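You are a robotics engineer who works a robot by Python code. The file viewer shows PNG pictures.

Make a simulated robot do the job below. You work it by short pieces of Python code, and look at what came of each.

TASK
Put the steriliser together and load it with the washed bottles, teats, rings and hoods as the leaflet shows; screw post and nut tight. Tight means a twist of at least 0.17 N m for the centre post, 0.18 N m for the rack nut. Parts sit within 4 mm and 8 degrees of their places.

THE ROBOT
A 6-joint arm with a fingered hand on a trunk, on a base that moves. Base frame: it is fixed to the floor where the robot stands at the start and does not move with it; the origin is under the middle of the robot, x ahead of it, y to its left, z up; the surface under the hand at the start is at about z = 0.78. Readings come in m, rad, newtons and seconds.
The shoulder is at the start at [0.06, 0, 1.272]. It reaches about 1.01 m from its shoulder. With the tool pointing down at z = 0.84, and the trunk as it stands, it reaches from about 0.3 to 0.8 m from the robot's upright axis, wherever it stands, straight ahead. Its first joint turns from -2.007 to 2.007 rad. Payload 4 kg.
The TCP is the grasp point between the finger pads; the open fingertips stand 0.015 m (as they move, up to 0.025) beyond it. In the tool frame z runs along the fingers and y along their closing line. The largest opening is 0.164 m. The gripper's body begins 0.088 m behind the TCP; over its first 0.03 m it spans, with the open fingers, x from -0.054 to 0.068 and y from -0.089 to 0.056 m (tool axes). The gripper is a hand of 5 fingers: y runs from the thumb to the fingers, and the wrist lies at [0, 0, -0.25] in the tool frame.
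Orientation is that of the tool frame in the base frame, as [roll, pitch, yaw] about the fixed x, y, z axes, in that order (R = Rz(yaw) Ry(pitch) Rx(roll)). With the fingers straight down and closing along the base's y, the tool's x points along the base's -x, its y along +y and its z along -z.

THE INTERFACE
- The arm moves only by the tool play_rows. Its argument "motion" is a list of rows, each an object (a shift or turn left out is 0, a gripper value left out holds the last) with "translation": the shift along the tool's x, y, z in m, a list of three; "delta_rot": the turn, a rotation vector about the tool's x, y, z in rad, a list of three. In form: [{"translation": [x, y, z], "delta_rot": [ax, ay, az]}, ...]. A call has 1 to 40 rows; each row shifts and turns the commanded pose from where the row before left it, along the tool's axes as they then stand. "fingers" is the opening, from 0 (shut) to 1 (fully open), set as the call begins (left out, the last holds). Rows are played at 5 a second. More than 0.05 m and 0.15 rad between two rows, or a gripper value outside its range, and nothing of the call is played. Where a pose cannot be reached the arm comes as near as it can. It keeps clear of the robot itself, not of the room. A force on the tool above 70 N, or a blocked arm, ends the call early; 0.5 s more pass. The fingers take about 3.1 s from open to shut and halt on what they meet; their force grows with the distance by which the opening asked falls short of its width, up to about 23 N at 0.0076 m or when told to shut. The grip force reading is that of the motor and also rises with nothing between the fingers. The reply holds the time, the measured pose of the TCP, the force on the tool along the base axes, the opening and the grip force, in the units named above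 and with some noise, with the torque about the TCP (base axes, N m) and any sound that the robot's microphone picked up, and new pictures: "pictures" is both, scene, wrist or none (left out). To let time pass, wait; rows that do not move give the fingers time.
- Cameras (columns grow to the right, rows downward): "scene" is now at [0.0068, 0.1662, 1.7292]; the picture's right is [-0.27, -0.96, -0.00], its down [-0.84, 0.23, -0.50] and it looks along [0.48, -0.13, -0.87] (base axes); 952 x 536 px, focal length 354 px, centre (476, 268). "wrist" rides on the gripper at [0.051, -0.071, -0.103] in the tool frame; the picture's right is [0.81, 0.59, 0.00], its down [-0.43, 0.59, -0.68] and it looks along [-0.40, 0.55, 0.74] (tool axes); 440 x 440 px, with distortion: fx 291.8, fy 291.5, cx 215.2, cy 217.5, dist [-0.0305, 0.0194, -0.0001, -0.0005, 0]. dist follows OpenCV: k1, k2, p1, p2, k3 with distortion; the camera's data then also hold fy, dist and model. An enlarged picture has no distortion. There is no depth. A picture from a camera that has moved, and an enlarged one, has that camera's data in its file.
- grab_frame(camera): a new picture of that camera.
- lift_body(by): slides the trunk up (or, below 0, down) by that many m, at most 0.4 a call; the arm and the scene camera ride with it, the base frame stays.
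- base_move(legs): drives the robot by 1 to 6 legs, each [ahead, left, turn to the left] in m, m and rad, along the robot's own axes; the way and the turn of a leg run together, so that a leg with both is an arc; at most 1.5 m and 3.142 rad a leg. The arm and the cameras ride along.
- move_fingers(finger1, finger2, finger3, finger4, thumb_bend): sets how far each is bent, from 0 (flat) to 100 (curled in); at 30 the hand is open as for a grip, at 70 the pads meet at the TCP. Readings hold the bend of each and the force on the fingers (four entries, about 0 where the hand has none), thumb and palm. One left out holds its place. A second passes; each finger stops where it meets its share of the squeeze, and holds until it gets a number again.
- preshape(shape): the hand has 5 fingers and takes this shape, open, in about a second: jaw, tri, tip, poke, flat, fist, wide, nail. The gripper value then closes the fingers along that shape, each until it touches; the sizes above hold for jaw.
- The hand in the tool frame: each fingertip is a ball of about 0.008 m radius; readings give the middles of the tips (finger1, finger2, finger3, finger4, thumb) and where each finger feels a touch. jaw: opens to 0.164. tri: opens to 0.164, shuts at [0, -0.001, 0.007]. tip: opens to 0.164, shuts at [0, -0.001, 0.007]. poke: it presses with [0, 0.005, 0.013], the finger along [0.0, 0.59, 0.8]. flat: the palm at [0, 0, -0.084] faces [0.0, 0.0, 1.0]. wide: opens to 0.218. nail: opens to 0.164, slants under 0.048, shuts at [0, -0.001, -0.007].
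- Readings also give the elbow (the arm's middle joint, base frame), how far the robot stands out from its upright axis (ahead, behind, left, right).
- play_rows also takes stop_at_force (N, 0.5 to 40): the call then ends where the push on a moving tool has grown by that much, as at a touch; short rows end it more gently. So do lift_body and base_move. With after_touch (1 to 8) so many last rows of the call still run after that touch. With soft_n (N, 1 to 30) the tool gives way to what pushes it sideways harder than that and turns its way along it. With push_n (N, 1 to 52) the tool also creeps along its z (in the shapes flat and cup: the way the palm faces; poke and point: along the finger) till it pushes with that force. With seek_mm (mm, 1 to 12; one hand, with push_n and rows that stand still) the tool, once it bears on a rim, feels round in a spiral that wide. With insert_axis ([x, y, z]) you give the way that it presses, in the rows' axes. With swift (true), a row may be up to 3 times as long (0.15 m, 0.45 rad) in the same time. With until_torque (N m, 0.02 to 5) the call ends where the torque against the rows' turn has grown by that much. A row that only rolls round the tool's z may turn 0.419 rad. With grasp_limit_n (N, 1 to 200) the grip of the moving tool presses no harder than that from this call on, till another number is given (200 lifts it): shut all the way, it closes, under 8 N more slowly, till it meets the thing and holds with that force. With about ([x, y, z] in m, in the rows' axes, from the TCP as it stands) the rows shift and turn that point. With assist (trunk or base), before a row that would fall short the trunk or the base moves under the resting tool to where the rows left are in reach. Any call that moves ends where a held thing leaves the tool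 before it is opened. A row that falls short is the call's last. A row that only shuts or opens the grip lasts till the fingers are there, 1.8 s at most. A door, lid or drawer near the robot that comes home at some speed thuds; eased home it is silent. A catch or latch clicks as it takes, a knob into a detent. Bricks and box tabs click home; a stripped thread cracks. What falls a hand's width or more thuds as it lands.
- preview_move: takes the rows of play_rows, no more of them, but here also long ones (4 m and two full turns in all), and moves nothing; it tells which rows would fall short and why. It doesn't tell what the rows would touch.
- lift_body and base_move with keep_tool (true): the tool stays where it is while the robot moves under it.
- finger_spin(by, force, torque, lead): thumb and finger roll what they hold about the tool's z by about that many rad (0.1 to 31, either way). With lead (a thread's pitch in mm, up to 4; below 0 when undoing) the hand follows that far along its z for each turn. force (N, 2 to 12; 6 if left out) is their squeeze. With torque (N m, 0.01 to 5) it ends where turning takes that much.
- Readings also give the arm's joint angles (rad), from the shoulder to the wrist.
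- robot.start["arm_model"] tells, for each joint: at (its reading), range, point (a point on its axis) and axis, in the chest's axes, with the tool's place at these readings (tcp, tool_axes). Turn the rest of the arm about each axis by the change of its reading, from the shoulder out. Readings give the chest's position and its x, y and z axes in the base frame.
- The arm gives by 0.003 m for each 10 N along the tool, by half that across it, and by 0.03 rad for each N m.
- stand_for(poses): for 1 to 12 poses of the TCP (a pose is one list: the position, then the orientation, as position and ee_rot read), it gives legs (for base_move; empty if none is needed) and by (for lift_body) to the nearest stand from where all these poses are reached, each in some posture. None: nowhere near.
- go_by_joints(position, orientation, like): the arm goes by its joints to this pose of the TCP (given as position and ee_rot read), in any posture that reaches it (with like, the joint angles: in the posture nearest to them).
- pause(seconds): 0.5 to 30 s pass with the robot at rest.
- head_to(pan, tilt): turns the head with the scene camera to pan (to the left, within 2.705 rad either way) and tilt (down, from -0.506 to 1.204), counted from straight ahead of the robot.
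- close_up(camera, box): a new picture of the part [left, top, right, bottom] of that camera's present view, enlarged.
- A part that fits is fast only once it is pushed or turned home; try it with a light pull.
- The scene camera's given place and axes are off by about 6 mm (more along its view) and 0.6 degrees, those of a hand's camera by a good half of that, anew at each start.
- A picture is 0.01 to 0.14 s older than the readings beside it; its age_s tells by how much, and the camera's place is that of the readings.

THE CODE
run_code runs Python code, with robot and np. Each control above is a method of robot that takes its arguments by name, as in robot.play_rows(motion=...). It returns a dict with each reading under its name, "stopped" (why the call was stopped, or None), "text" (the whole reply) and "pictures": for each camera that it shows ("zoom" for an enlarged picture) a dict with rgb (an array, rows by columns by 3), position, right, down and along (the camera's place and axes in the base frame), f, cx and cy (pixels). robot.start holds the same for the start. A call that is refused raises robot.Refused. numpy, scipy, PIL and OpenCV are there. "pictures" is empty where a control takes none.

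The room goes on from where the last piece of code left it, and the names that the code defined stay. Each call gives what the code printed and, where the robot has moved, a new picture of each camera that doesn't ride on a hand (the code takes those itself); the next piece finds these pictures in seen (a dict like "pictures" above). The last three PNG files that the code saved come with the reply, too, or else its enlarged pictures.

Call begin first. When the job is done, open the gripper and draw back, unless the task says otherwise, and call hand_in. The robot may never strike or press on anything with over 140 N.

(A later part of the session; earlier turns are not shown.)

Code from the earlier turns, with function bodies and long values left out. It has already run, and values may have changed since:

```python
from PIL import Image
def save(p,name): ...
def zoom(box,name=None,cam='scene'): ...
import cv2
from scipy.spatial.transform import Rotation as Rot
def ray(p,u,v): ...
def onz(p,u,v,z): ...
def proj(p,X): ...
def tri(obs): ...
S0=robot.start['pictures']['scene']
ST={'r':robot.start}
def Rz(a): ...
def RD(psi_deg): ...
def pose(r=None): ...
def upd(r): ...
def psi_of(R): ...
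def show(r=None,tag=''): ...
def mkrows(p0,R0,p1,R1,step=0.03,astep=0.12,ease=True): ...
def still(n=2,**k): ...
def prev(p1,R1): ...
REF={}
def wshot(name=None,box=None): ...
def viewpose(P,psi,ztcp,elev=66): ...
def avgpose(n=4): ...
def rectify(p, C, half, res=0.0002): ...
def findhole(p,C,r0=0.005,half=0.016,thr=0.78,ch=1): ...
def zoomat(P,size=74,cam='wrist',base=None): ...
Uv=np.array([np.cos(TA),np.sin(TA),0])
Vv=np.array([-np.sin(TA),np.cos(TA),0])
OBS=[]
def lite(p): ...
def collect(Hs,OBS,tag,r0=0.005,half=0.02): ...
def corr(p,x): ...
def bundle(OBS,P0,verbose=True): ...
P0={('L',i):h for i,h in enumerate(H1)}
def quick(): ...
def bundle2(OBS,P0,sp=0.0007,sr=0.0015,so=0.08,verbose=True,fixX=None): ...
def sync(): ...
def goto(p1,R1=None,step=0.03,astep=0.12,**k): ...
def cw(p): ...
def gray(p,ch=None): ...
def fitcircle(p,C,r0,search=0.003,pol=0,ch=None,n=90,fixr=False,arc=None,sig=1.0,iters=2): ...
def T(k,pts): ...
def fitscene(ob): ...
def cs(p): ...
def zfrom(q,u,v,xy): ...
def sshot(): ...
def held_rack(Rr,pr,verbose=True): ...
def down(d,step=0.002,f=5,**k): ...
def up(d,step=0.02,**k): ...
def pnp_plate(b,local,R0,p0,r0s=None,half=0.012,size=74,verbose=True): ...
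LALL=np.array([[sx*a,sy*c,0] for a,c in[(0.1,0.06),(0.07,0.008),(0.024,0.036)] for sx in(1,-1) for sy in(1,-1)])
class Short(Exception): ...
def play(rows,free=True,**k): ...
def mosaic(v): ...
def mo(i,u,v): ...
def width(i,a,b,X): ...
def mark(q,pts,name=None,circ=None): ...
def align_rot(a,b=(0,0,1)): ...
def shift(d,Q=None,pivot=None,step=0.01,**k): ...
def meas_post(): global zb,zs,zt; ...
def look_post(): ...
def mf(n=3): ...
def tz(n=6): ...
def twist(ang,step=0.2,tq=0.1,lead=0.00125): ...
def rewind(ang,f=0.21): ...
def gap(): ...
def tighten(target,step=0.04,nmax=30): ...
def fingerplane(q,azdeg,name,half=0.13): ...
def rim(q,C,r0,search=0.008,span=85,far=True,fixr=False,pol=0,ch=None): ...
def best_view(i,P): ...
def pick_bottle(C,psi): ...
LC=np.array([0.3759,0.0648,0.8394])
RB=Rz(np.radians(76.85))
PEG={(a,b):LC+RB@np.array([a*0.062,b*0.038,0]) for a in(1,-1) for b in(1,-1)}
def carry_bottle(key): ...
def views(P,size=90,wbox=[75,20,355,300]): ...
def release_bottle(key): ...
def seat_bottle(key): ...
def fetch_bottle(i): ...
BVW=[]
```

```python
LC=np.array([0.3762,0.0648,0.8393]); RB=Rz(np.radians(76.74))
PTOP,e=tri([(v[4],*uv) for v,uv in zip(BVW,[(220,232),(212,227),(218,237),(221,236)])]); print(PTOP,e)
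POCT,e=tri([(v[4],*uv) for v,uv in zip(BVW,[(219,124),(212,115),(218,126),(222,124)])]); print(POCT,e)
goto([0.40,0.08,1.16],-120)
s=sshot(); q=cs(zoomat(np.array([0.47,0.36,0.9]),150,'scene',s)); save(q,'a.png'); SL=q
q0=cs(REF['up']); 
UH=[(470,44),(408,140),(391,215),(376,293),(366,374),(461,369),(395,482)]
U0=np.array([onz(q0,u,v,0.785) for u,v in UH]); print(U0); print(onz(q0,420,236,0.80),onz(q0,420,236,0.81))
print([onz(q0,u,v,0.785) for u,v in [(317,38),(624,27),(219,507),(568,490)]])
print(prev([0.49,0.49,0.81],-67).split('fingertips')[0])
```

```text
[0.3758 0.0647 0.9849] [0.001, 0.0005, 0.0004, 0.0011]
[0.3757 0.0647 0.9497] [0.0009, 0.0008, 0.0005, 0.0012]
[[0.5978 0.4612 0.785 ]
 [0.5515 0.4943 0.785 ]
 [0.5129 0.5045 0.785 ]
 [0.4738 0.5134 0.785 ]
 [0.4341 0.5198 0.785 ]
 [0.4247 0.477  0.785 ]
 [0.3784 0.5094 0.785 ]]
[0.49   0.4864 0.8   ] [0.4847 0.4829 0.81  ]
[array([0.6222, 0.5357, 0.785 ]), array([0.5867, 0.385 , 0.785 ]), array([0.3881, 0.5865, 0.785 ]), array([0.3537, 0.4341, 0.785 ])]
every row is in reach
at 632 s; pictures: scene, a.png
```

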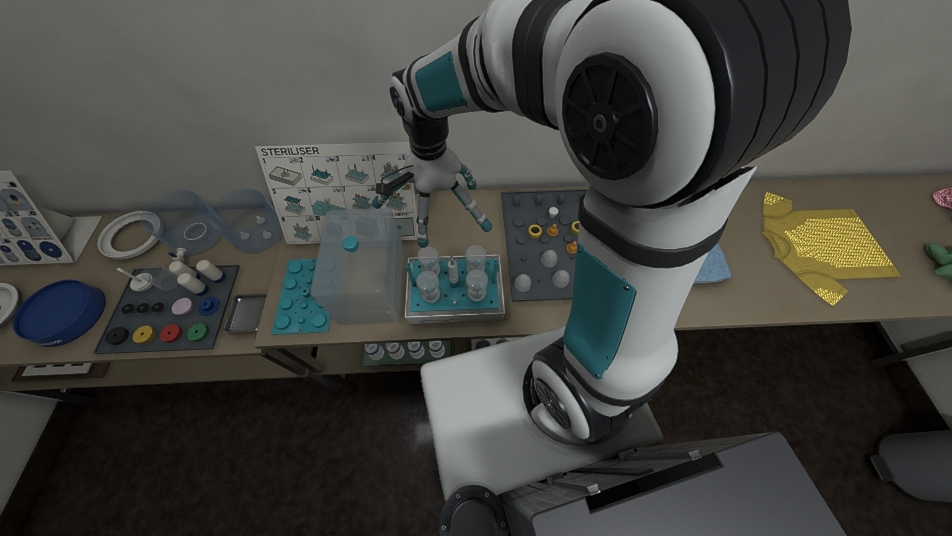

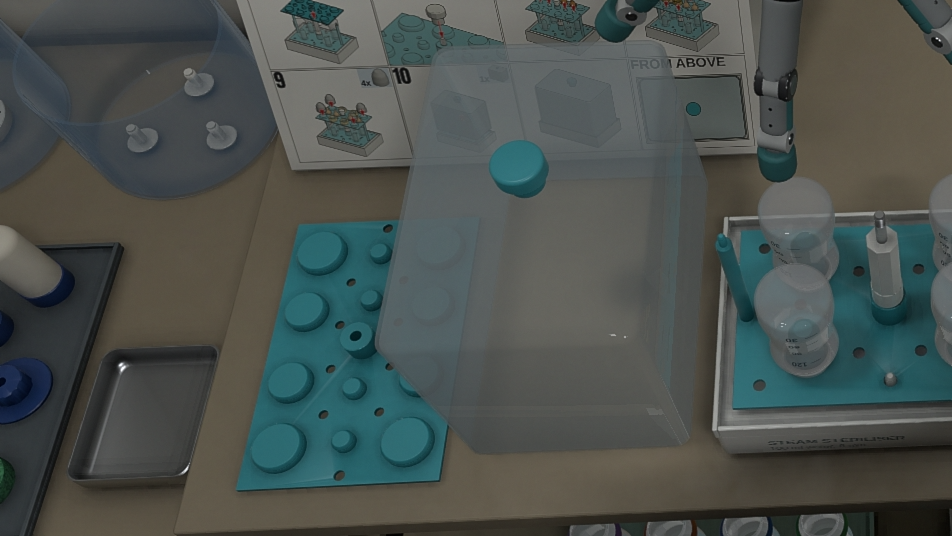

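```python
def UV(X): X=np.atleast_2d(X); return np.stack([X@Uv,X@Vv,X[:,2]],1)
ql=cs(REF['lid'])
c=[onz(SL,u,v,0.781) for u,v in [(470,454),(692,446),(708,178)]]; print(UV(c))
c=[onz(ql,u,v,0.781) for u,v in [(385,521),(652,512),(661,180)]]; print(UV(c))
for zz in (0.98,1.0,1.02,1.04):
    print(zz,UV([onz(ql,454,186,zz+0.025)]),UV([onz(ql,u,v,zz) for u,v in [(345,35),(628,30),(283,425),(622,420)]]).round(3).tolist())
print(tri([(ql,454,186),(SL,518,164)]))
print(UV([onz(q0,u,v,0.785) for u,v in [(317,38),(624,27),(219,507),(568,490)]]))
# leaflet top
print(UV([onz(cs(S0),u,v,0.781) for u,v in [(300,262),(437,257)]]), [UV(onz(cs(S0),428,159,z)) for z in (0.95,1.0,1.05)])
```

```text
[[0.271  0.4828 0.781 ]
 [0.2692 0.3077 0.781 ]
 [0.5225 0.3083 0.781 ]]
[[0.2709 0.4842 0.781 ]
 [0.2685 0.3074 0.781 ]
 [0.5248 0.3093 0.781 ]]
0.98 [[0.3938 0.3924 1.005 ]] [[0.523, 0.48, 0.98], [0.518, 0.302, 0.98], [0.262, 0.478, 0.98], [0.256, 0.294, 0.98]]
1.0 [[0.3818 0.3859 1.025 ]] [[0.508, 0.472, 1.0], [0.503, 0.298, 1.0], [0.254, 0.469, 1.0], [0.249, 0.291, 1.0]]
1.02 [[0.3699 0.3795 1.045 ]] [[0.493, 0.463, 1.02], [0.488, 0.294, 1.02], [0.246, 0.461, 1.02], [0.241, 0.287, 1.02]]
1.04 [[0.358  0.3731 1.065 ]] [[0.478, 0.454, 1.04], [0.473, 0.291, 1.04], [0.238, 0.452, 1.04], [0.233, 0.284, 1.04]]
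(array([0.4785, 0.2975, 0.9933]), [0.0, 0.0])
[[0.4881 0.6602 0.785 ]
 [0.4869 0.5055 0.785 ]
 [0.2485 0.6579 0.785 ]
 [0.2487 0.5017 0.785 ]]
[[0.549  0.6823 0.781 ]
 [0.5465 0.2564 0.781 ]] [array([[0.7963, 0.2692, 0.95  ]]), array([[0.7427, 0.2622, 1.    ]]), array([[0.6892, 0.2552, 1.05  ]])]
at 632 s; pictures: none, as the robot has not moved
```

```python
UC=(U0[0]+U0[6])/2; print(UC)
goto([0.42,0.30,1.14],-100); 
UVW=[]
for psi,zt,el in [(-67,1.05,72),(-157,1.05,72),(-115,1.05,70)]:
    p=viewpose(UC,psi,zt,el); goto([p[0],p[1],1.10],psi); goto(p,psi); still(2); b=wshot()
    UVW.append((b,wshot(None,[95,0,335,240]),cw(zoomat(UC+[0,0,0.015],74,base=b))))
    collect(U0,OBS,'U',half=0.016)
Image.fromarray(np.hstack([v[1]['rgb'] for v in UVW])).save('a.png')
Image.fromarray(np.hstack([v[2]['rgb'] for v in UVW])).save('b.png')
```

```text
[0.4881 0.4853 0.785 ]
10 6 [-0.0036 -0.002   0.    ] [0.0006 0.0003 0.    ]
far from cmd [-0.0046 -0.003  -0.0017]
time: 643.2
position: [0.4912, 0.5135, 1.0983]
ee_rot: [-3.14, -0.008, 0.481]
wrist_force: [-0.4, -0.7, 0.1]
wrist_torque: [-0.04, 0.0, 0.0]
opening: 0.1629
finger_force: 0.0
shape: tri
bend: [0.0, 30.0, 30.0, 0.0, 30.0]
finger forces: [0.0, 0.1, 0.0, 0.0, 0.0, 0.1]
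fingertips: [[0.1115, -0.0372, -0.0117], [0.0531, 0.073, 0.007], [-0.0531, 0.0722, 0.0065], [-0.1132, -0.0369, -0.0109], [-0.0001, -0.0896, 0.0064]]
joint angles: [-0.827, 1.159, 0.0, 0.576, 0.0, 1.395, 1.916]
elbow: [0.212, 0.2089, 1.3786]
out of reach, approached as far as the arm can: row 15 (row 15: joint 5 at its end (1 is at the shoulder); short by 0.004 m and 0.035 rad)
joints allow a turn about the tool's z of: [1.047, -4.887]
trunk travel left (down, up): [-0.8, 0.19]
robot x, y, heading: [-0.0772, -0.04, -0.003]
stands out: [0.663, 0.342, 0.669, 0.311]
chest position: [-0.0733, -0.035, 1.2707]
chest axes: [[1.0, 0.0, -0.0016], [0.0, 1.0, -0.003], [0.0016, 0.003, 1.0]]
head pan, tilt: [-0.271, 1.054]
Traceback (most recent call last):
  File "code56", line 6, in <module>
    p=viewpose(UC,psi,zt,el); goto([p[0],p[1],1.10],psi); goto(p,psi); still(2); b=wshot()
                              ~~~~^^^^^^^^^^^^^^^^^^^^^^
  File "code13", line 49, in goto
    return play(mkrows(p0,R0,np.array(p1,float),R1,step,astep),**k)
  File "code25", line 16, in play
    print('far from cmd',p-CMD['p']); print(r['text']); sync(); raise Short()
                                                                ^^^^^^^^^^^^^
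Short
at 643 s; pictures: scene, 1244_zoom.png, 1245_zoom.png, 1246_zoom.png
```

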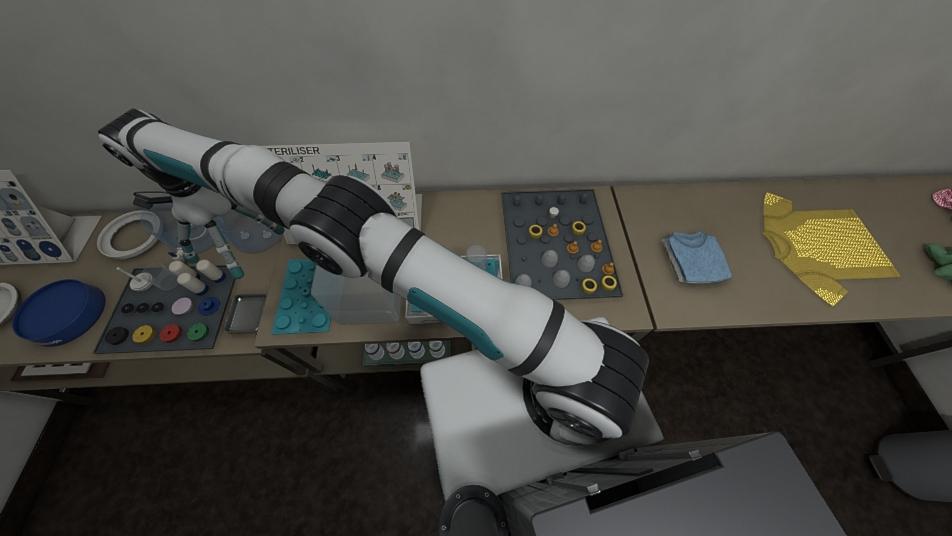

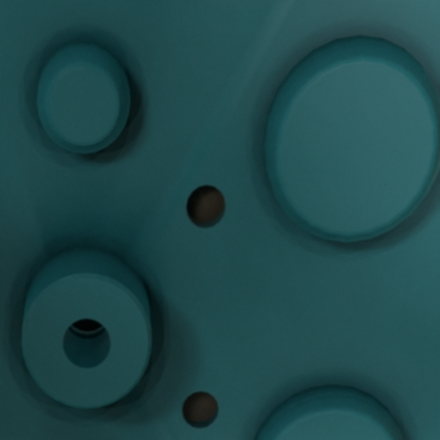

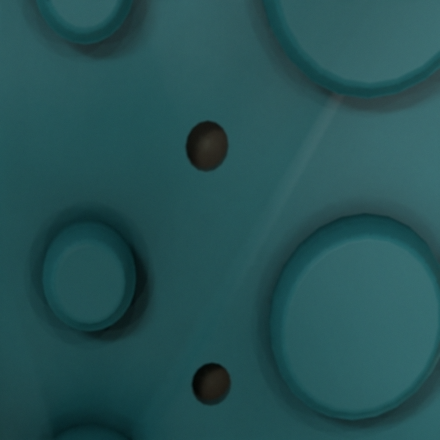

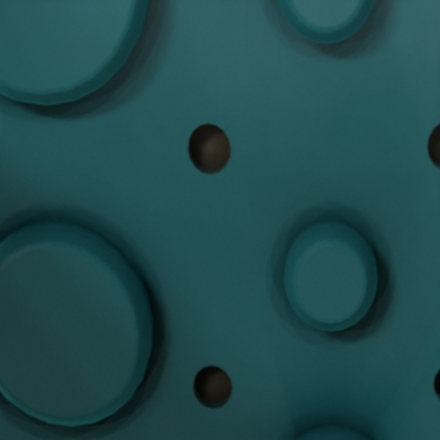

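```python
goto([0.45,0.42,1.11],-150)
r=upd(robot.base_move(legs=[[0.04,0.195,0]],keep_tool=True)); sync(); show(); print(r['robot x, y, heading'])
for psi,zt,el in [(-157,1.03,72),(-115,1.03,70),(-200,1.04,74)]:
    p=viewpose(UC,psi,zt,el); goto([p[0],p[1],1.07],psi); goto(p,psi); still(2); b=wshot()
    UVW.append((b,wshot(None,[95,0,335,240]),cw(zoomat(UC+[0,0,0.015],74,base=b))))
    collect(U0+[-0.003,-0.002,0],OBS,'U',half=0.016)
Image.fromarray(np.hstack([v[1]['rgb'] for v in UVW])).save('a.png')
Image.fromarray(np.hstack([v[2]['rgb'] for v in UVW])).save('b.png')
P0.update({('U',i):h for i,h in enumerate(U0)})
XW2,PT=bundle2(OBS,P0)
for k in PT:
    if k[0]=='U': print(k,PT[k])
```

```text
t 649.9 p [0.4478 0.4225 1.1095] psi -149.9 z [ 0.0002  0.0077 -1.    ] F [-0.8, -0.4, 0.0] T [0.0, 0.0, -0.02] op 0.1629 ff 0.1 [0.0, 0.0, 0.1, 0.0, 0.1, 0.0]
[-0.0381, 0.1549, 0.003]
11 7 [0.002  0.0028 0.    ] [0.0006 0.0003 0.    ]
12 7 [-0.0008  0.0027  0.    ] [0.0005 0.0003 0.    ]
13 6 [0.0032 0.0027 0.    ] [0.0004 0.0001 0.    ]
x [ 0.0009  0.0001 -0.     -0.0036 -0.0013  0.0061] sd [0.0007 0.0021 0.0023 0.0008 0.0034 0.0036] rms mm 0.02411973044524066
[[ 0.18   -1.0059 -0.1101  0.6725  0.6373 -0.0864]
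 [ 0.3174  0.9565  0.7361 -1.1949  0.7515 -0.3072]
 [ 0.4602 -1.131   0.5377  0.6691  0.34    0.3744]
 [ 0.0286  0.5806  0.0674 -0.0998  0.165  -0.0349]
 [-0.0909  0.7092 -0.4875 -0.5297  0.7272 -0.9811]
 [-0.7658  0.2036 -0.5741  0.15   -0.8714 -0.8857]
 [ 0.1488  0.1834 -0.6748 -0.1167 -0.7286  0.9249]
 [ 0.3576 -0.2369  0.0494  0.7259  0.0288  0.8509]
 [ 0.498  -0.0877 -0.1407  0.2748  0.6091  0.7994]
 [-0.8998 -0.3169  0.6441 -0.5889 -1.0992  0.0047]
 [-0.0656  0.1566 -0.5596 -0.2747 -0.3972  0.2899]
 [-0.4943 -0.0615 -0.2789  0.2091 -0.3771 -0.3367]
 [ 0.2255  0.2079  0.8588 -0.4488  0.376  -0.3693]
 [-0.0398 -0.3188  0.0537  0.3373 -0.2761  0.0263]]
('U', 0) [0.597  0.4596 0.7823]
('U', 1) [0.551  0.4925 0.7822]
('U', 2) [0.5122 0.5033 0.7821]
('U', 3) [0.473  0.5121 0.7821]
('U', 4) [0.4334 0.5189 0.782 ]
('U', 5) [0.4237 0.4758 0.7821]
('U', 6) [0.3775 0.5087 0.7817]
at 661 s; pictures: scene, a.png, b.png
```

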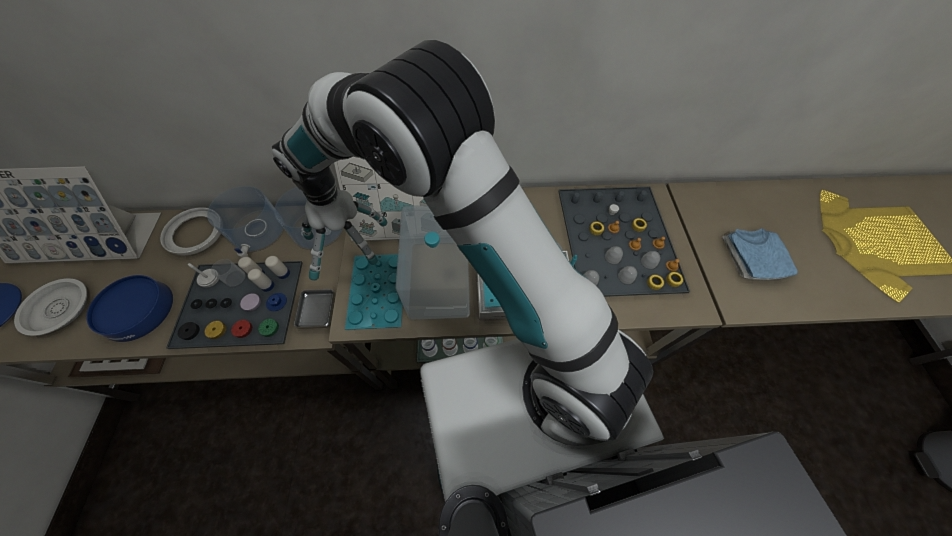

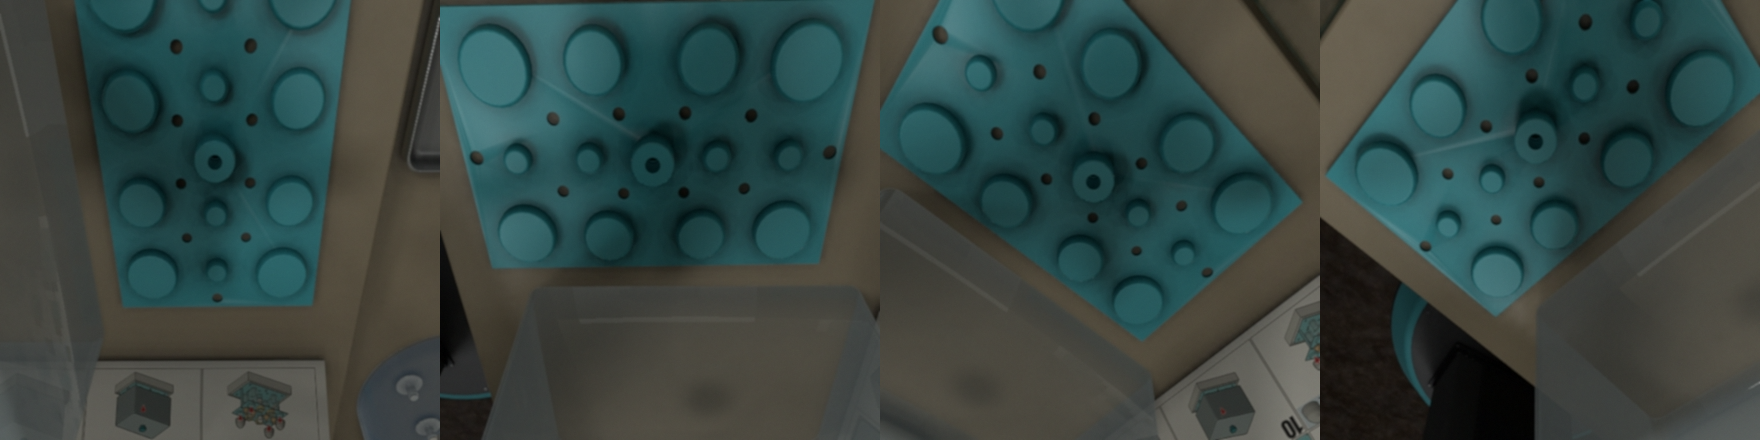

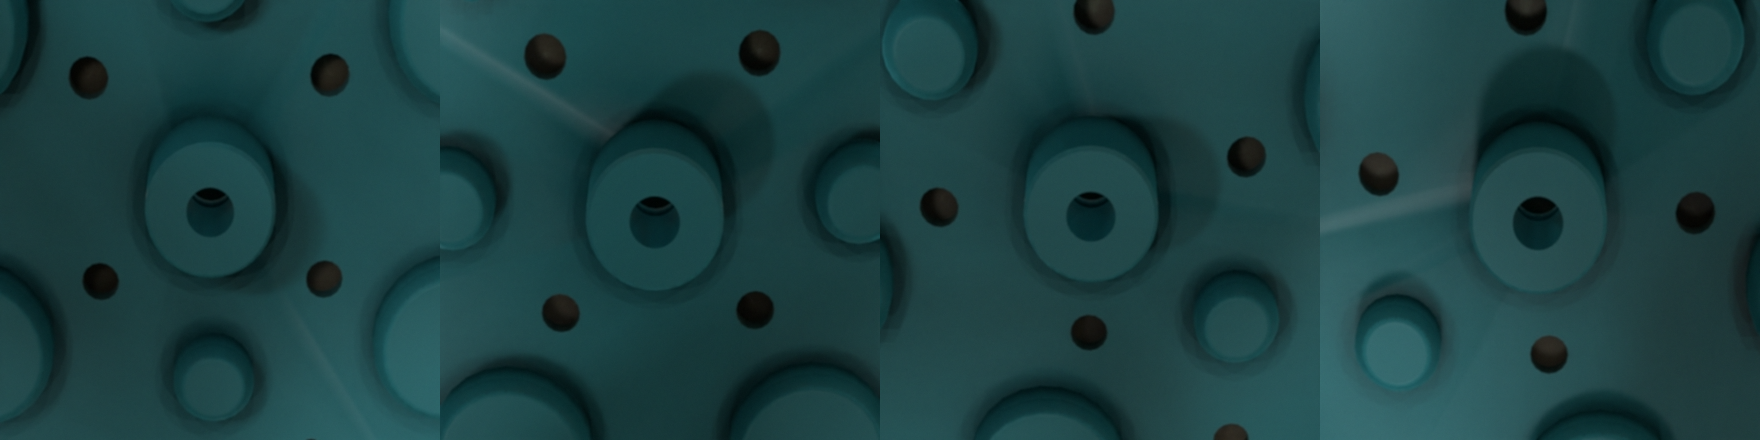

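```python
HU=np.array([PT[('U',i)] for i in range(7)])
UC=(HU[0]+HU[6])/2; UA=np.arctan2(*(HU[0]-HU[6])[[1,0]]); print(UC,np.degrees(UA)); RU=Rz(UA)
print((HU-UC)@RU)
UB,e=tri([(v[2],*uv) for v,uv in zip(UVW,[(210,212),(215,223),(211,216),(218,222)])]); print(UB-UC,e)
for v in UVW: print(fitcircle(v[2],UB,0.005,0.002,pol=1,ch=1)[1],fitcircle(v[2],UB,0.0137,0.002,pol=-1,ch=1)[1], [findhole(v[2],HU[i],0.0045)[2] if findhole(v[2],HU[i],0.0045) else None for i in (2,3)])
# seats: triangulate the top faces
seat0=dict(teat=[(a,0) for a in(-0.087,-0.042,0.042,0.087)],ring=[(a,b) for a in(-0.032,0.032) for b in(-0.05,0.05)],hood=[(a,b) for a in(-0.09,0.09) for b in(-0.05,0.05)])
def topview(q,C,R,z,name=None,hx=0.13,hy=0.09,res=0.0003):
    a=np.arange(-hx,hx,res); bb=np.arange(hy,-hy,-res)
    P=np.r_[C[:2],z]+a[None,:,None]*R[:,0]+bb[:,None,None]*R[:,1]; uv=proj(q,P.reshape(-1,3)).reshape(len(bb),len(a),2).astype(np.float32)
    im=np.clip(cv2.remap(q['rgb'],uv[...,0],uv[...,1],cv2.INTER_CUBIC)*1.6,0,255).astype(np.uint8)
    if name: Image.fromarray(im).save(name)
    return im
im=topview(cw(UVW[1][1]),UC,RU,UC[2]+0.007)
for a in np.arange(-0.12,0.121,0.02): x=int((a+0.13)/0.0003); cv2.line(im,(x,0),(x,600),(255,255,0),1); cv2.putText(im,'%d'%round(a*1000),(x+2,12),0,0.4,(255,0,0),1)
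for a in np.arange(-0.08,0.081,0.02): y=int((0.09-a)/0.0003); cv2.line(im,(0,y),(900,y),(255,255,0),1); cv2.putText(im,'%d'%round(a*1000),(2,y-2),0,0.4,(255,0,0),1)
Image.fromarray(im).save('a.png')
```

```text
[0.4872 0.4841 0.782 ] -12.617569675828769
[[ 0.1125  0.      0.0003]
 [ 0.0604  0.0221  0.0002]
 [ 0.0202  0.0241  0.0001]
 [-0.02    0.0242  0.0001]
 [-0.0601  0.0222  0.    ]
 [-0.0602 -0.022   0.0001]
 [-0.1125  0.     -0.0003]]
[ 0.0002 -0.0001  0.0177] [0.0004, 0.0009, 0.0008, 0.0004]
0.0047281133818353124 0.013006516574081296 [np.float64(0.003974634530532529), np.float64(0.0039509387262336906)]
0.004737871266201652 0.01302797671287073 [np.float64(0.003918986094434107), np.float64(0.003945295101052311)]
0.004747700201008002 0.013030320814672815 [np.float64(0.003943277563154561), None]
0.004752122793548517 0.012790283645511045 [None, np.float64(0.003984233178917324)]
at 661 s; pictures: a.png
```

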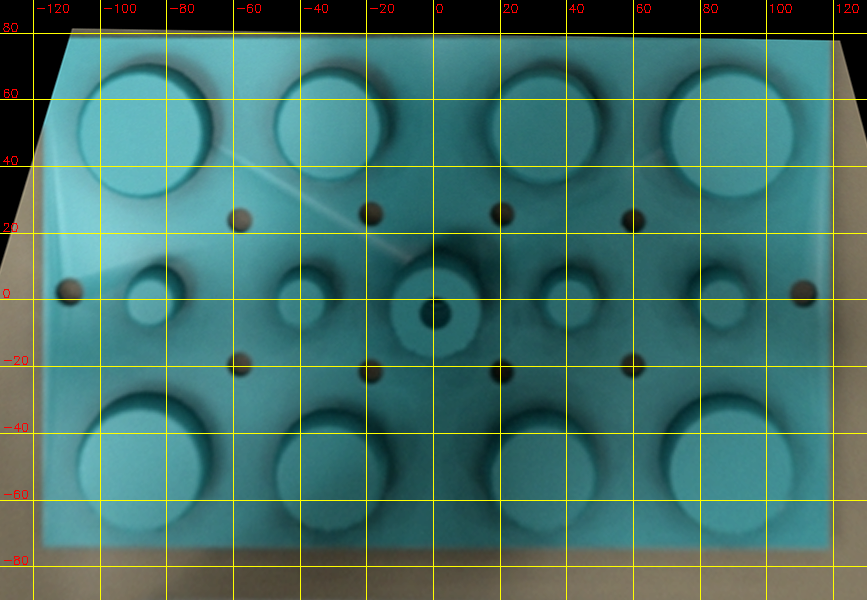

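```python
ULOC=np.array([[sx*a,sy*c,0] for a,c in[(0.0602,0.0221),(0.0201,0.0241)] for sx in(1,-1) for sy in(1,-1)]+[[0.1125,0,0],[-0.1125,0,0]])
UR0=[0.004]*8+[0.0044]*2
goto([UC[0],UC[1],1.07],-157); upd(robot.preshape(shape='jaw')); still(4,fingers=0.225)
goto([UC[0],UC[1],0.92],-157,step=0.015,stop_at_force=4); goto([UC[0],UC[1],0.84],-157,step=0.01,stop_at_force=4); still(2); show()
b=wshot('a.png'); r=pnp_plate(b,ULOC,RU,UC,UR0)
s=sshot(); save(zoomat(np.r_[UC[:2],0.9],160,'scene',s),'b.png')
```

```text
t 678.0 p [0.4876 0.484  0.8397] psi -157.0 z [ 0.0016  0.0013 -1.    ] F [0.4, -0.3, -0.6] T [-0.01, -0.04, 0.0] op 0.0353 ff 0.0 [0.0, 0.1, 0.0, 0.0, 0.1, 0.0]
8 p [0.4867 0.4858 0.7819] yaw -12.658293329173013 n [-0.0015 -0.0016  1.    ] rms 0.09928917185597831
at 678 s; pictures: scene, a.png, b.png
```

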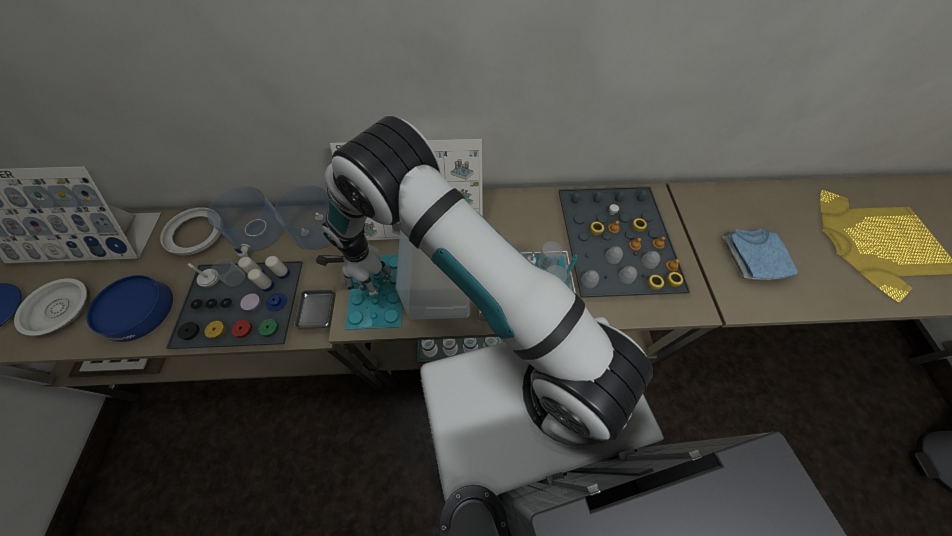

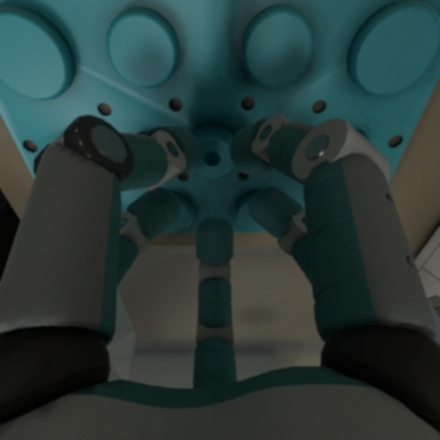

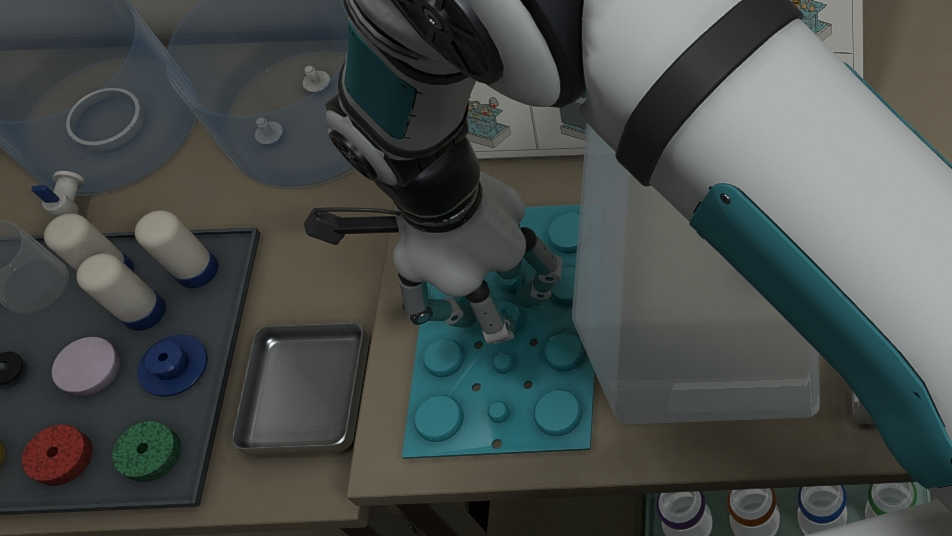

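```python
goto([0.4868,0.4852,0.81],-157,step=0.005,stop_at_force=4)
r=down(0.014,0.001,2.5); show()
if r['stopped']: up(0.0015)
r=still(4,fingers=0,grasp_limit_n=200); r=still(5); show(); print(r['fingertips'],r.get('touch'))
def held_up(R0,p0,**k):
    b=wshot(); tp,tR=pose(); r=pnp_plate(b,ULOC,R0,p0,UR0,**k)
    return b,r,tR.T@(r[0]-tp),tR.T@r[1]
b,r,UHp,UHR=held_up(RU,UC); print(UHp,Rot.from_matrix(UHR).as_euler('xyz',degrees=True)); save(b,'a.png')
```

```text
STOPPED: stopped in row 13: the force on the tool changed by as much as was asked; the commanded pose now lies on the row's line, as far along as the tool got
 t 683.2 p [0.4865 0.4857 0.8   ] psi -157.0 z [ 0.0035  0.0021 -1.    ] F [0.8, 0.2, 1.3] T [-0.02, 0.03, 0.01] op 0.0385 ff 0.0 [0.1, 0.1, 0.0, 0.0, 0.1, 0.0]
 t 686.5 p [0.4868 0.4854 0.7993] psi -157.0 z [ 0.0035  0.0021 -1.    ] F [0.3, -0.1, 0.1] T [-0.03, -0.04, 0.04] op 0.0229 ff 23.0 [21.4, 20.1, 20.3, 21.2, 20.1, 0.0]
[[0.0164, -0.0052, 0.0064], [0.0098, 0.0128, 0.0057], [-0.01, 0.0145, 0.0059], [-0.0175, -0.0064, 0.0064], [-0.0007, -0.018, 0.0048]] [[0.0115, -0.0045, 0.0058], [0.0072, 0.0086, 0.0068], [-0.0079, 0.0101, 0.0058], [-0.0129, -0.0044, 0.0066], [0.0008, -0.0139, 0.0036]]
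4 p [0.487  0.4858 0.7838] yaw -13.658467736933444 n [ 0.001  -0.0072  1.    ] rms 0.021343960674518363
[ 0.0003 -0.0003  0.0155] [-179.7785   -0.3139   36.6348]
at 687 s; pictures: scene, a.png
```

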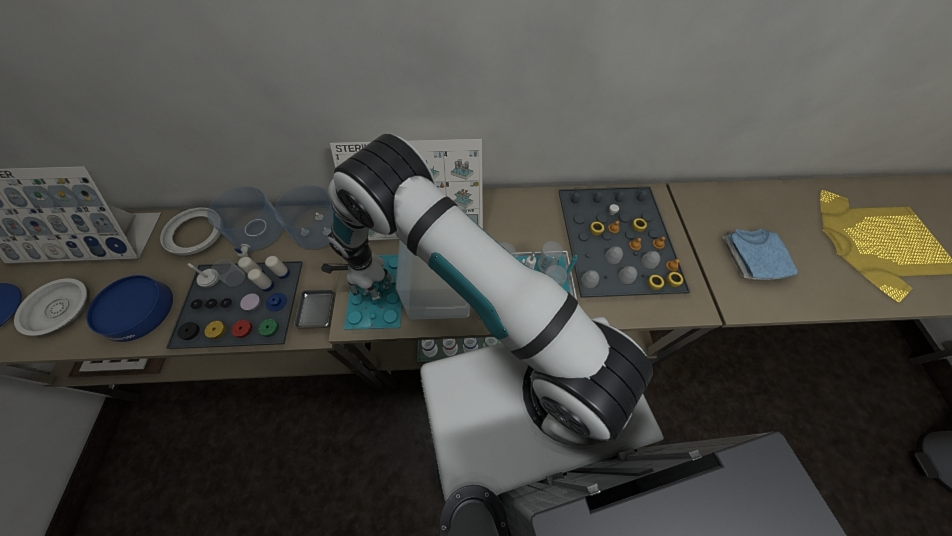

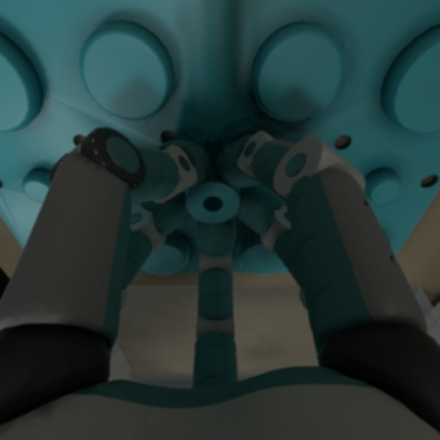

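```python
up(0.012,0.004,stop_at_force=8); shift(Vv*0.012+[0,0,0.01],stop_at_force=4); r=up(0.27,0.02); still(3); show(); print(mf())
tp,tR=pose(); b,r,UHp1,UHR1=held_up(tR@UHR,tp+tR@UHp); print(UHp1,Rot.from_matrix(UHR1).as_euler('xyz',degrees=True)); save(b,'a.png')
s=sshot(); save(zoomat(tp,140,'scene',s),'b.png')
```

```text
t 693.4 p [0.4907 0.4969 1.0915] psi -157.0 z [ 0.0016  0.0013 -1.    ] F [0.5, -0.4, -1.8] T [-0.01, 0.02, -0.02] op 0.0235 ff 23.0 [22.0, 19.4, 20.3, 24.8, 22.8, 0.1]
[-0.03  0.43 -1.99]
3 p [0.4904 0.4992 1.065 ] yaw -14.872173138024682 n [-0.0768 -0.2824  0.9562] rms 9.544520868983674e-14
[ 0.0005 -0.0022  0.0265] [-163.0786    0.0318   37.8477]
at 694 s; pictures: scene, a.png, b.png
```

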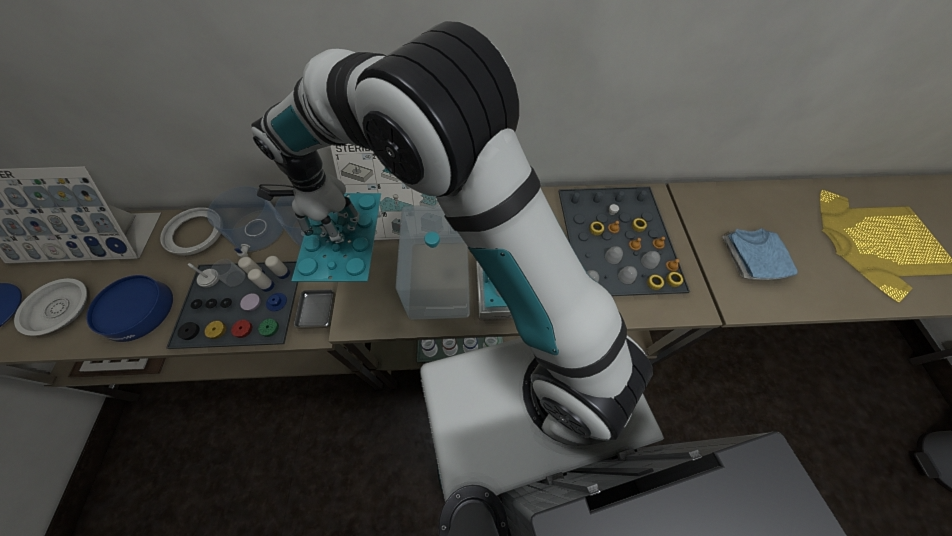

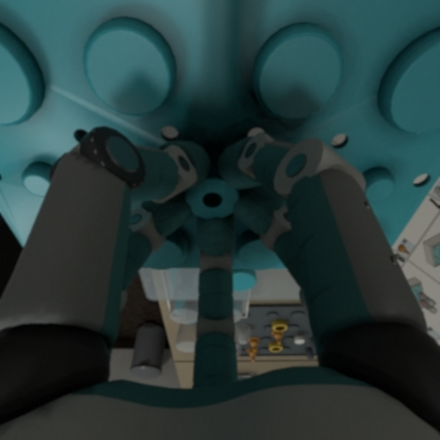

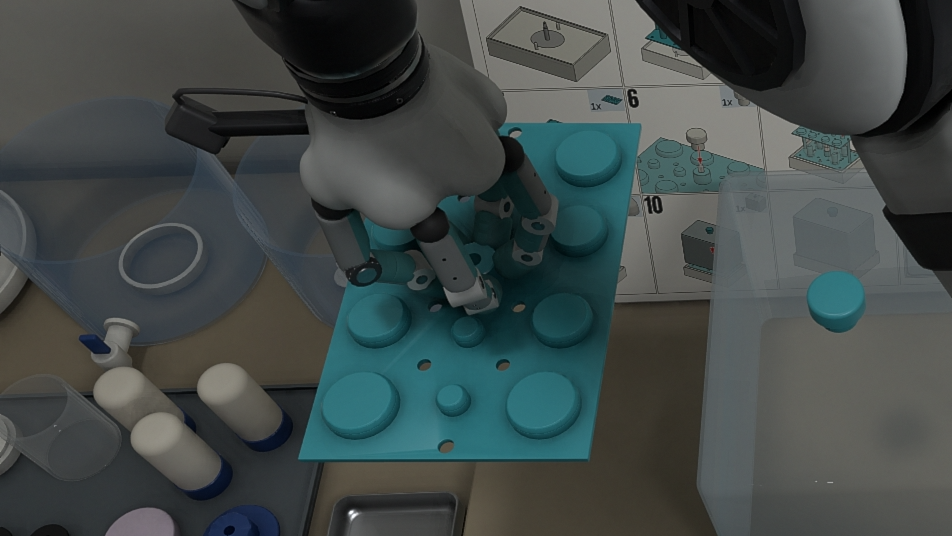

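```python
def bosspx():
    b=wshot(); z=wshot(None,[175,163,249,237]); q=cw(z); tp,tR=pose()
    f=fitcircle(q,tp+tR@[0,0,0.0],0.00475,0.003,pol=1,ch=1,iters=3)
    return z,proj(q,f[0])[0],f[1],tR.T@(f[0]-tp),f[2]
z1=bosspx(); print(z1[1:]); still(4); z2=bosspx(); print(z2[1:]); print(ST['r']['fingertips'],ST['r'].get('touch'))
Image.fromarray(np.hstack([z1[0]['rgb'],z2[0]['rgb']])).save('a.png')
```

```text
(array([220.805 , 220.6676]), np.float64(0.004672480011612895), array([ 0.0007, -0.0023,  0.    ]), np.float64(1.0))
(array([220.5044, 220.1036]), np.float64(0.004671953461680937), array([ 0.0008, -0.0023,  0.    ]), np.float64(1.0))
[[0.0153, -0.0046, 0.0062], [0.0098, 0.0128, 0.0057], [-0.0099, 0.0143, 0.0057], [-0.0187, -0.0046, 0.0066], [-0.0007, -0.018, 0.0048]] [[0.0112, -0.0043, 0.0059], [0.0075, 0.0092, 0.0063], [-0.0078, 0.0101, 0.0053], [-0.0131, -0.0034, 0.0059], [0.0008, -0.0137, 0.0047]]
at 695 s; pictures: scene, a.png
```

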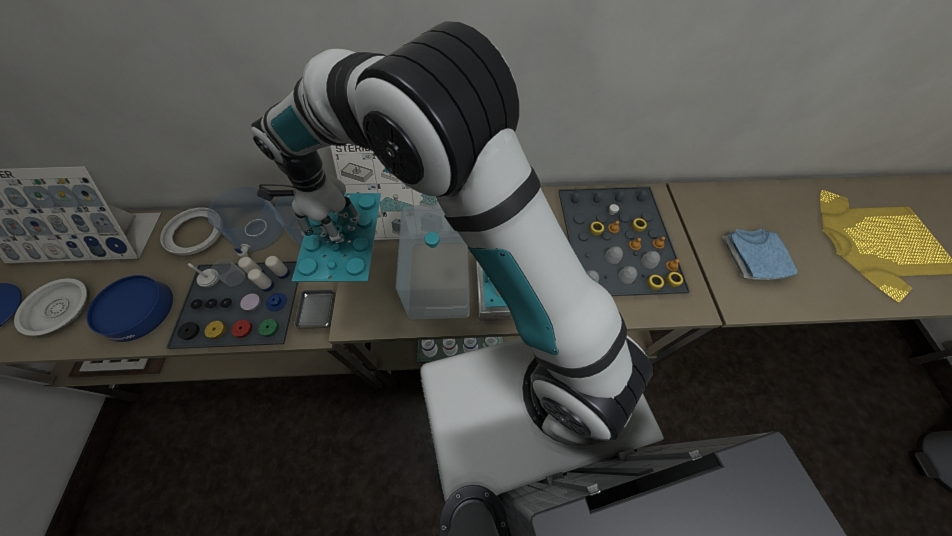

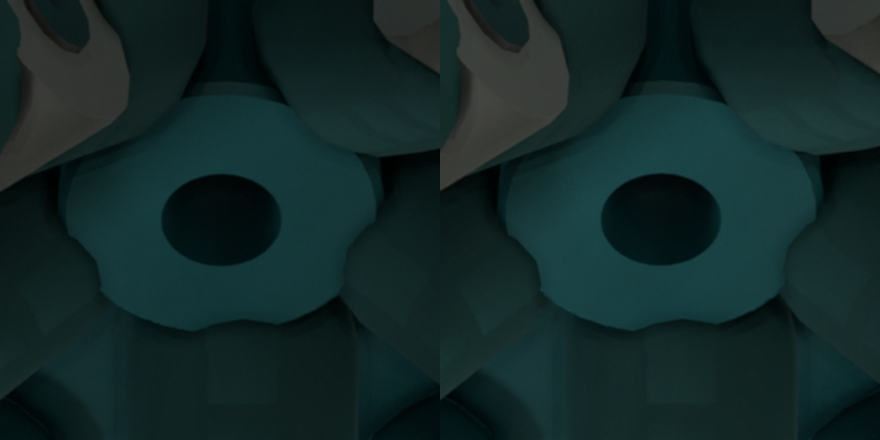

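```python
for i in range(3):
    still(4); z2=bosspx(); print(ST['r']['time'],z2[1:],ST['r']['finger forces'])
save(z2[0],'a.png')
```

```text
696.0 (array([219.68  , 220.1946]), np.float64(0.004643860963086564), array([ 0.0007, -0.0024,  0.    ]), np.float64(1.0)) [22.0, 17.8, 20.2, 25.2, 23.0, 0.1]
696.9 (array([219.8287, 219.4447]), np.float64(0.004649570007193951), array([ 0.0007, -0.0024,  0.    ]), np.float64(1.0)) [22.0, 17.5, 20.1, 25.3, 23.2, 0.1]
697.8 (array([219.8159, 219.2261]), np.float64(0.004647809530965177), array([ 0.0008, -0.0024,  0.    ]), np.float64(1.0)) [22.2, 17.0, 20.1, 25.4, 23.4, 0.1]
at 698 s; pictures: scene, a.png
```

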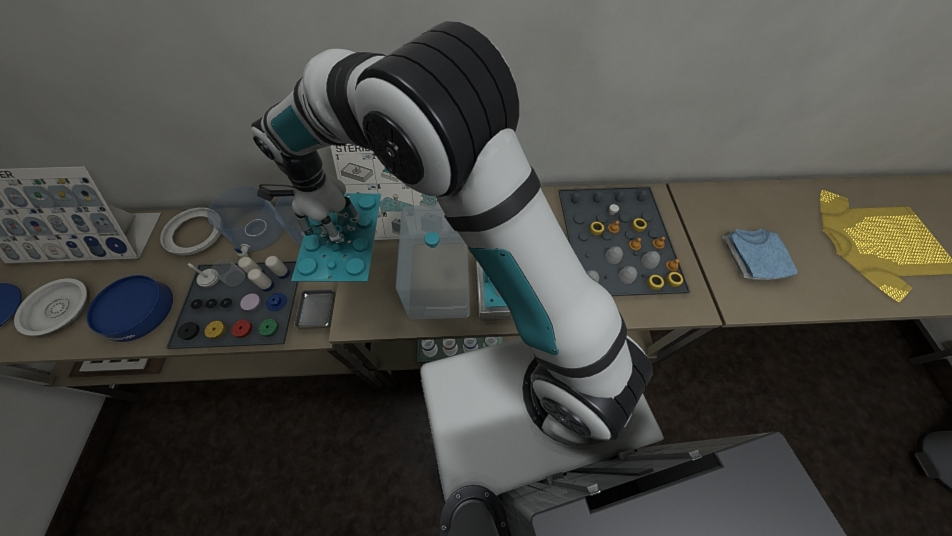

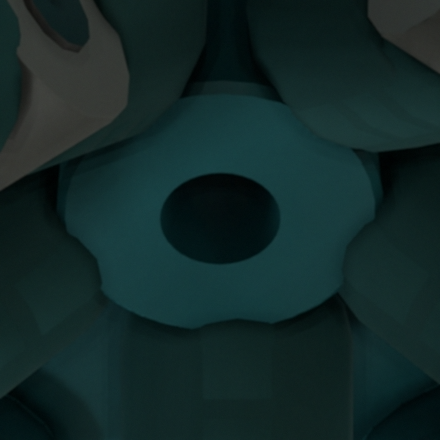

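```python
up(-0.275,0.025); r=down(0.022,0.002,3); show()
still(3,fingers=0.225); still(1)
r=down(0.008,0.001,2.5); show()
r=still(4,fingers=0,grasp_limit_n=12); r=still(4); show(); print(r['fingertips'],mf())
print(bosspx()[1:])
up(0.012,0.004)
for i in range(4):
    still(5); z2=bosspx(); print(ST['r']['time'],z2[1:],ST['r']['finger forces'])
Image.fromarray(np.hstack([wshot()['rgb'],z2[0]['rgb']])).save('a.png')
```

```text
STOPPED: stopped in row 9: the force on the tool changed by as much as was asked; the commanded pose now lies on the row's line, as far along as the tool got
 t 703.1 p [0.4886 0.4973 0.8041] psi -157.0 z [ 0.0025 -0.0007 -1.    ] F [0.1, 0.4, -1.0] T [-0.06, 0.0, -0.01] op 0.0229 ff 23.2 [22.4, 15.9, 21.1, 25.7, 23.7, 0.0]
STOPPED: stopped in row 6: the force on the tool changed by as much as was asked; the commanded pose now lies on the row's line, as far along as the tool got
 t 706.7 p [0.49   0.4965 0.8   ] psi -157.0 z [ 0.0016  0.0013 -1.    ] F [-0.5, 0.8, 0.9] T [-0.05, 0.01, 0.01] op 0.0376 ff 0.1 [0.0, 0.1, 0.9, 0.1, 0.1, 0.0]
 t 709.3 p [0.4905 0.4967 0.7997] psi -157.0 z [ 0.0016  0.0013 -1.    ] F [-0.4, 0.4, -0.1] T [0.02, -0.03, 0.04] op 0.0233 ff 11.5 [9.6, 10.0, 11.2, 9.6, 10.6, 0.0]
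[[0.0171, -0.0057, 0.0056], [0.0098, 0.0139, 0.0068], [-0.0099, 0.014, 0.0064], [-0.0183, -0.0064, 0.0061], [-0.0002, -0.0194, 0.0058]] [-0.03 -0.3  -0.43]
(array([223.9357, 247.7409]), np.float64(0.0048827039341816205), array([-0.0021, -0.0003, -0.    ]), np.float64(1.0))
712.6 (array([221.5343, 248.0764]), np.float64(0.00487457122214655), array([-0.0014,  0.0014, -0.    ]), np.float64(1.0)) [9.5, 9.5, 12.2, 9.3, 11.7, 0.0]
713.7 (array([221.5405, 248.1184]), np.float64(0.004870989295177003), array([-0.0014,  0.0014, -0.    ]), np.float64(1.0)) [9.5, 9.5, 12.1, 9.3, 11.7, 0.0]
714.8 (array([218.7659, 249.632 ]), np.float64(0.004888022955095563), array([-0.0017,  0.0014, -0.    ]), np.float64(1.0)) [9.1, 9.4, 12.3, 8.7, 12.7, 0.0]
715.9 (array([218.7199, 249.6675]), np.float64(0.004886552129786556), array([-0.0017,  0.0014, -0.    ]), np.float64(1.0)) [9.1, 9.5, 12.3, 8.6, 12.8, 0.1]
at 716 s; pictures: scene, a.png
```

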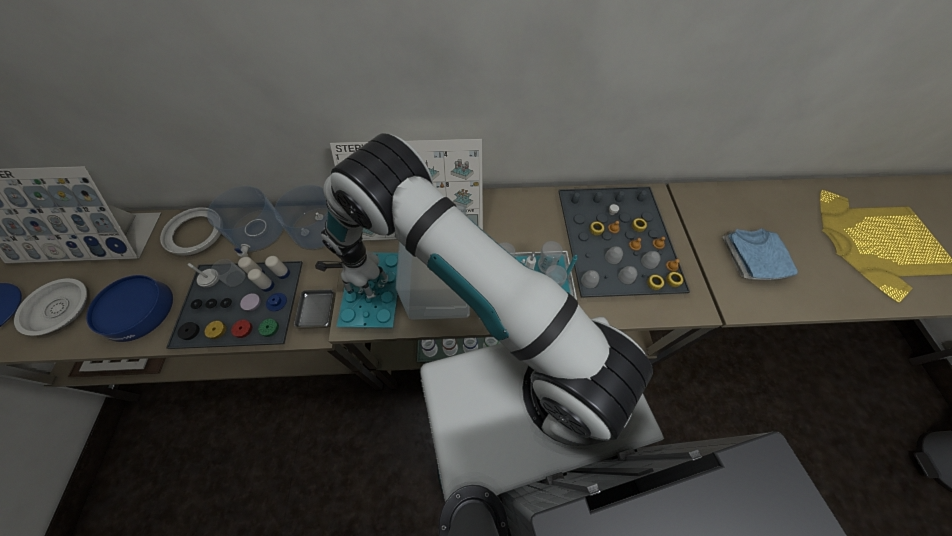

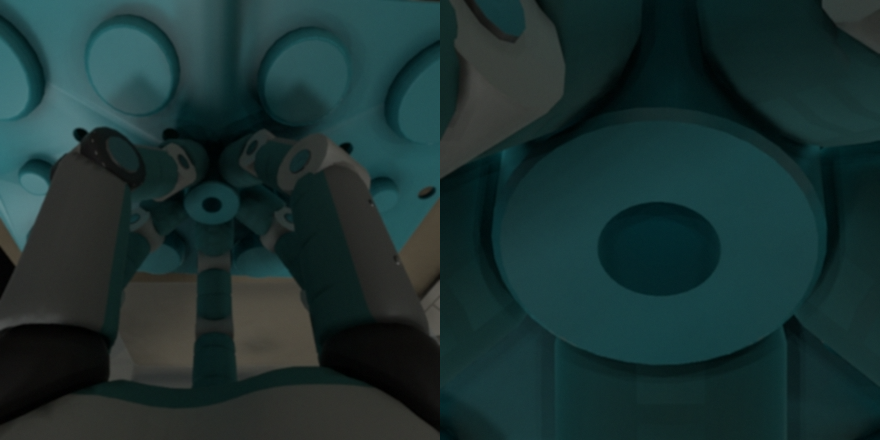

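```python
r=up(0.27,0.02); still(2); show(); print(bosspx()[1:])
tp,tR=pose(); s=sshot(); q=cs(zoomat(tp+[0,0,-0.02],110,'scene',s)); save(q,'b.png'); wshot('a.png')
```

```text
t 720.0 p [0.4898 0.4969 1.0796] psi -157.0 z [ 0.0016  0.0013 -1.    ] F [-0.3, -0.4, -1.5] T [0.0, -0.01, 0.0] op 0.0235 ff 12.1 [9.4, 9.5, 12.4, 8.5, 13.2, 0.1]
(array([219.6355, 249.0635]), np.float64(0.00486420707979187), array([ 0.    ,  0.0009, -0.    ]), np.float64(1.0))
at 720 s; pictures: scene, b.png, a.png
```

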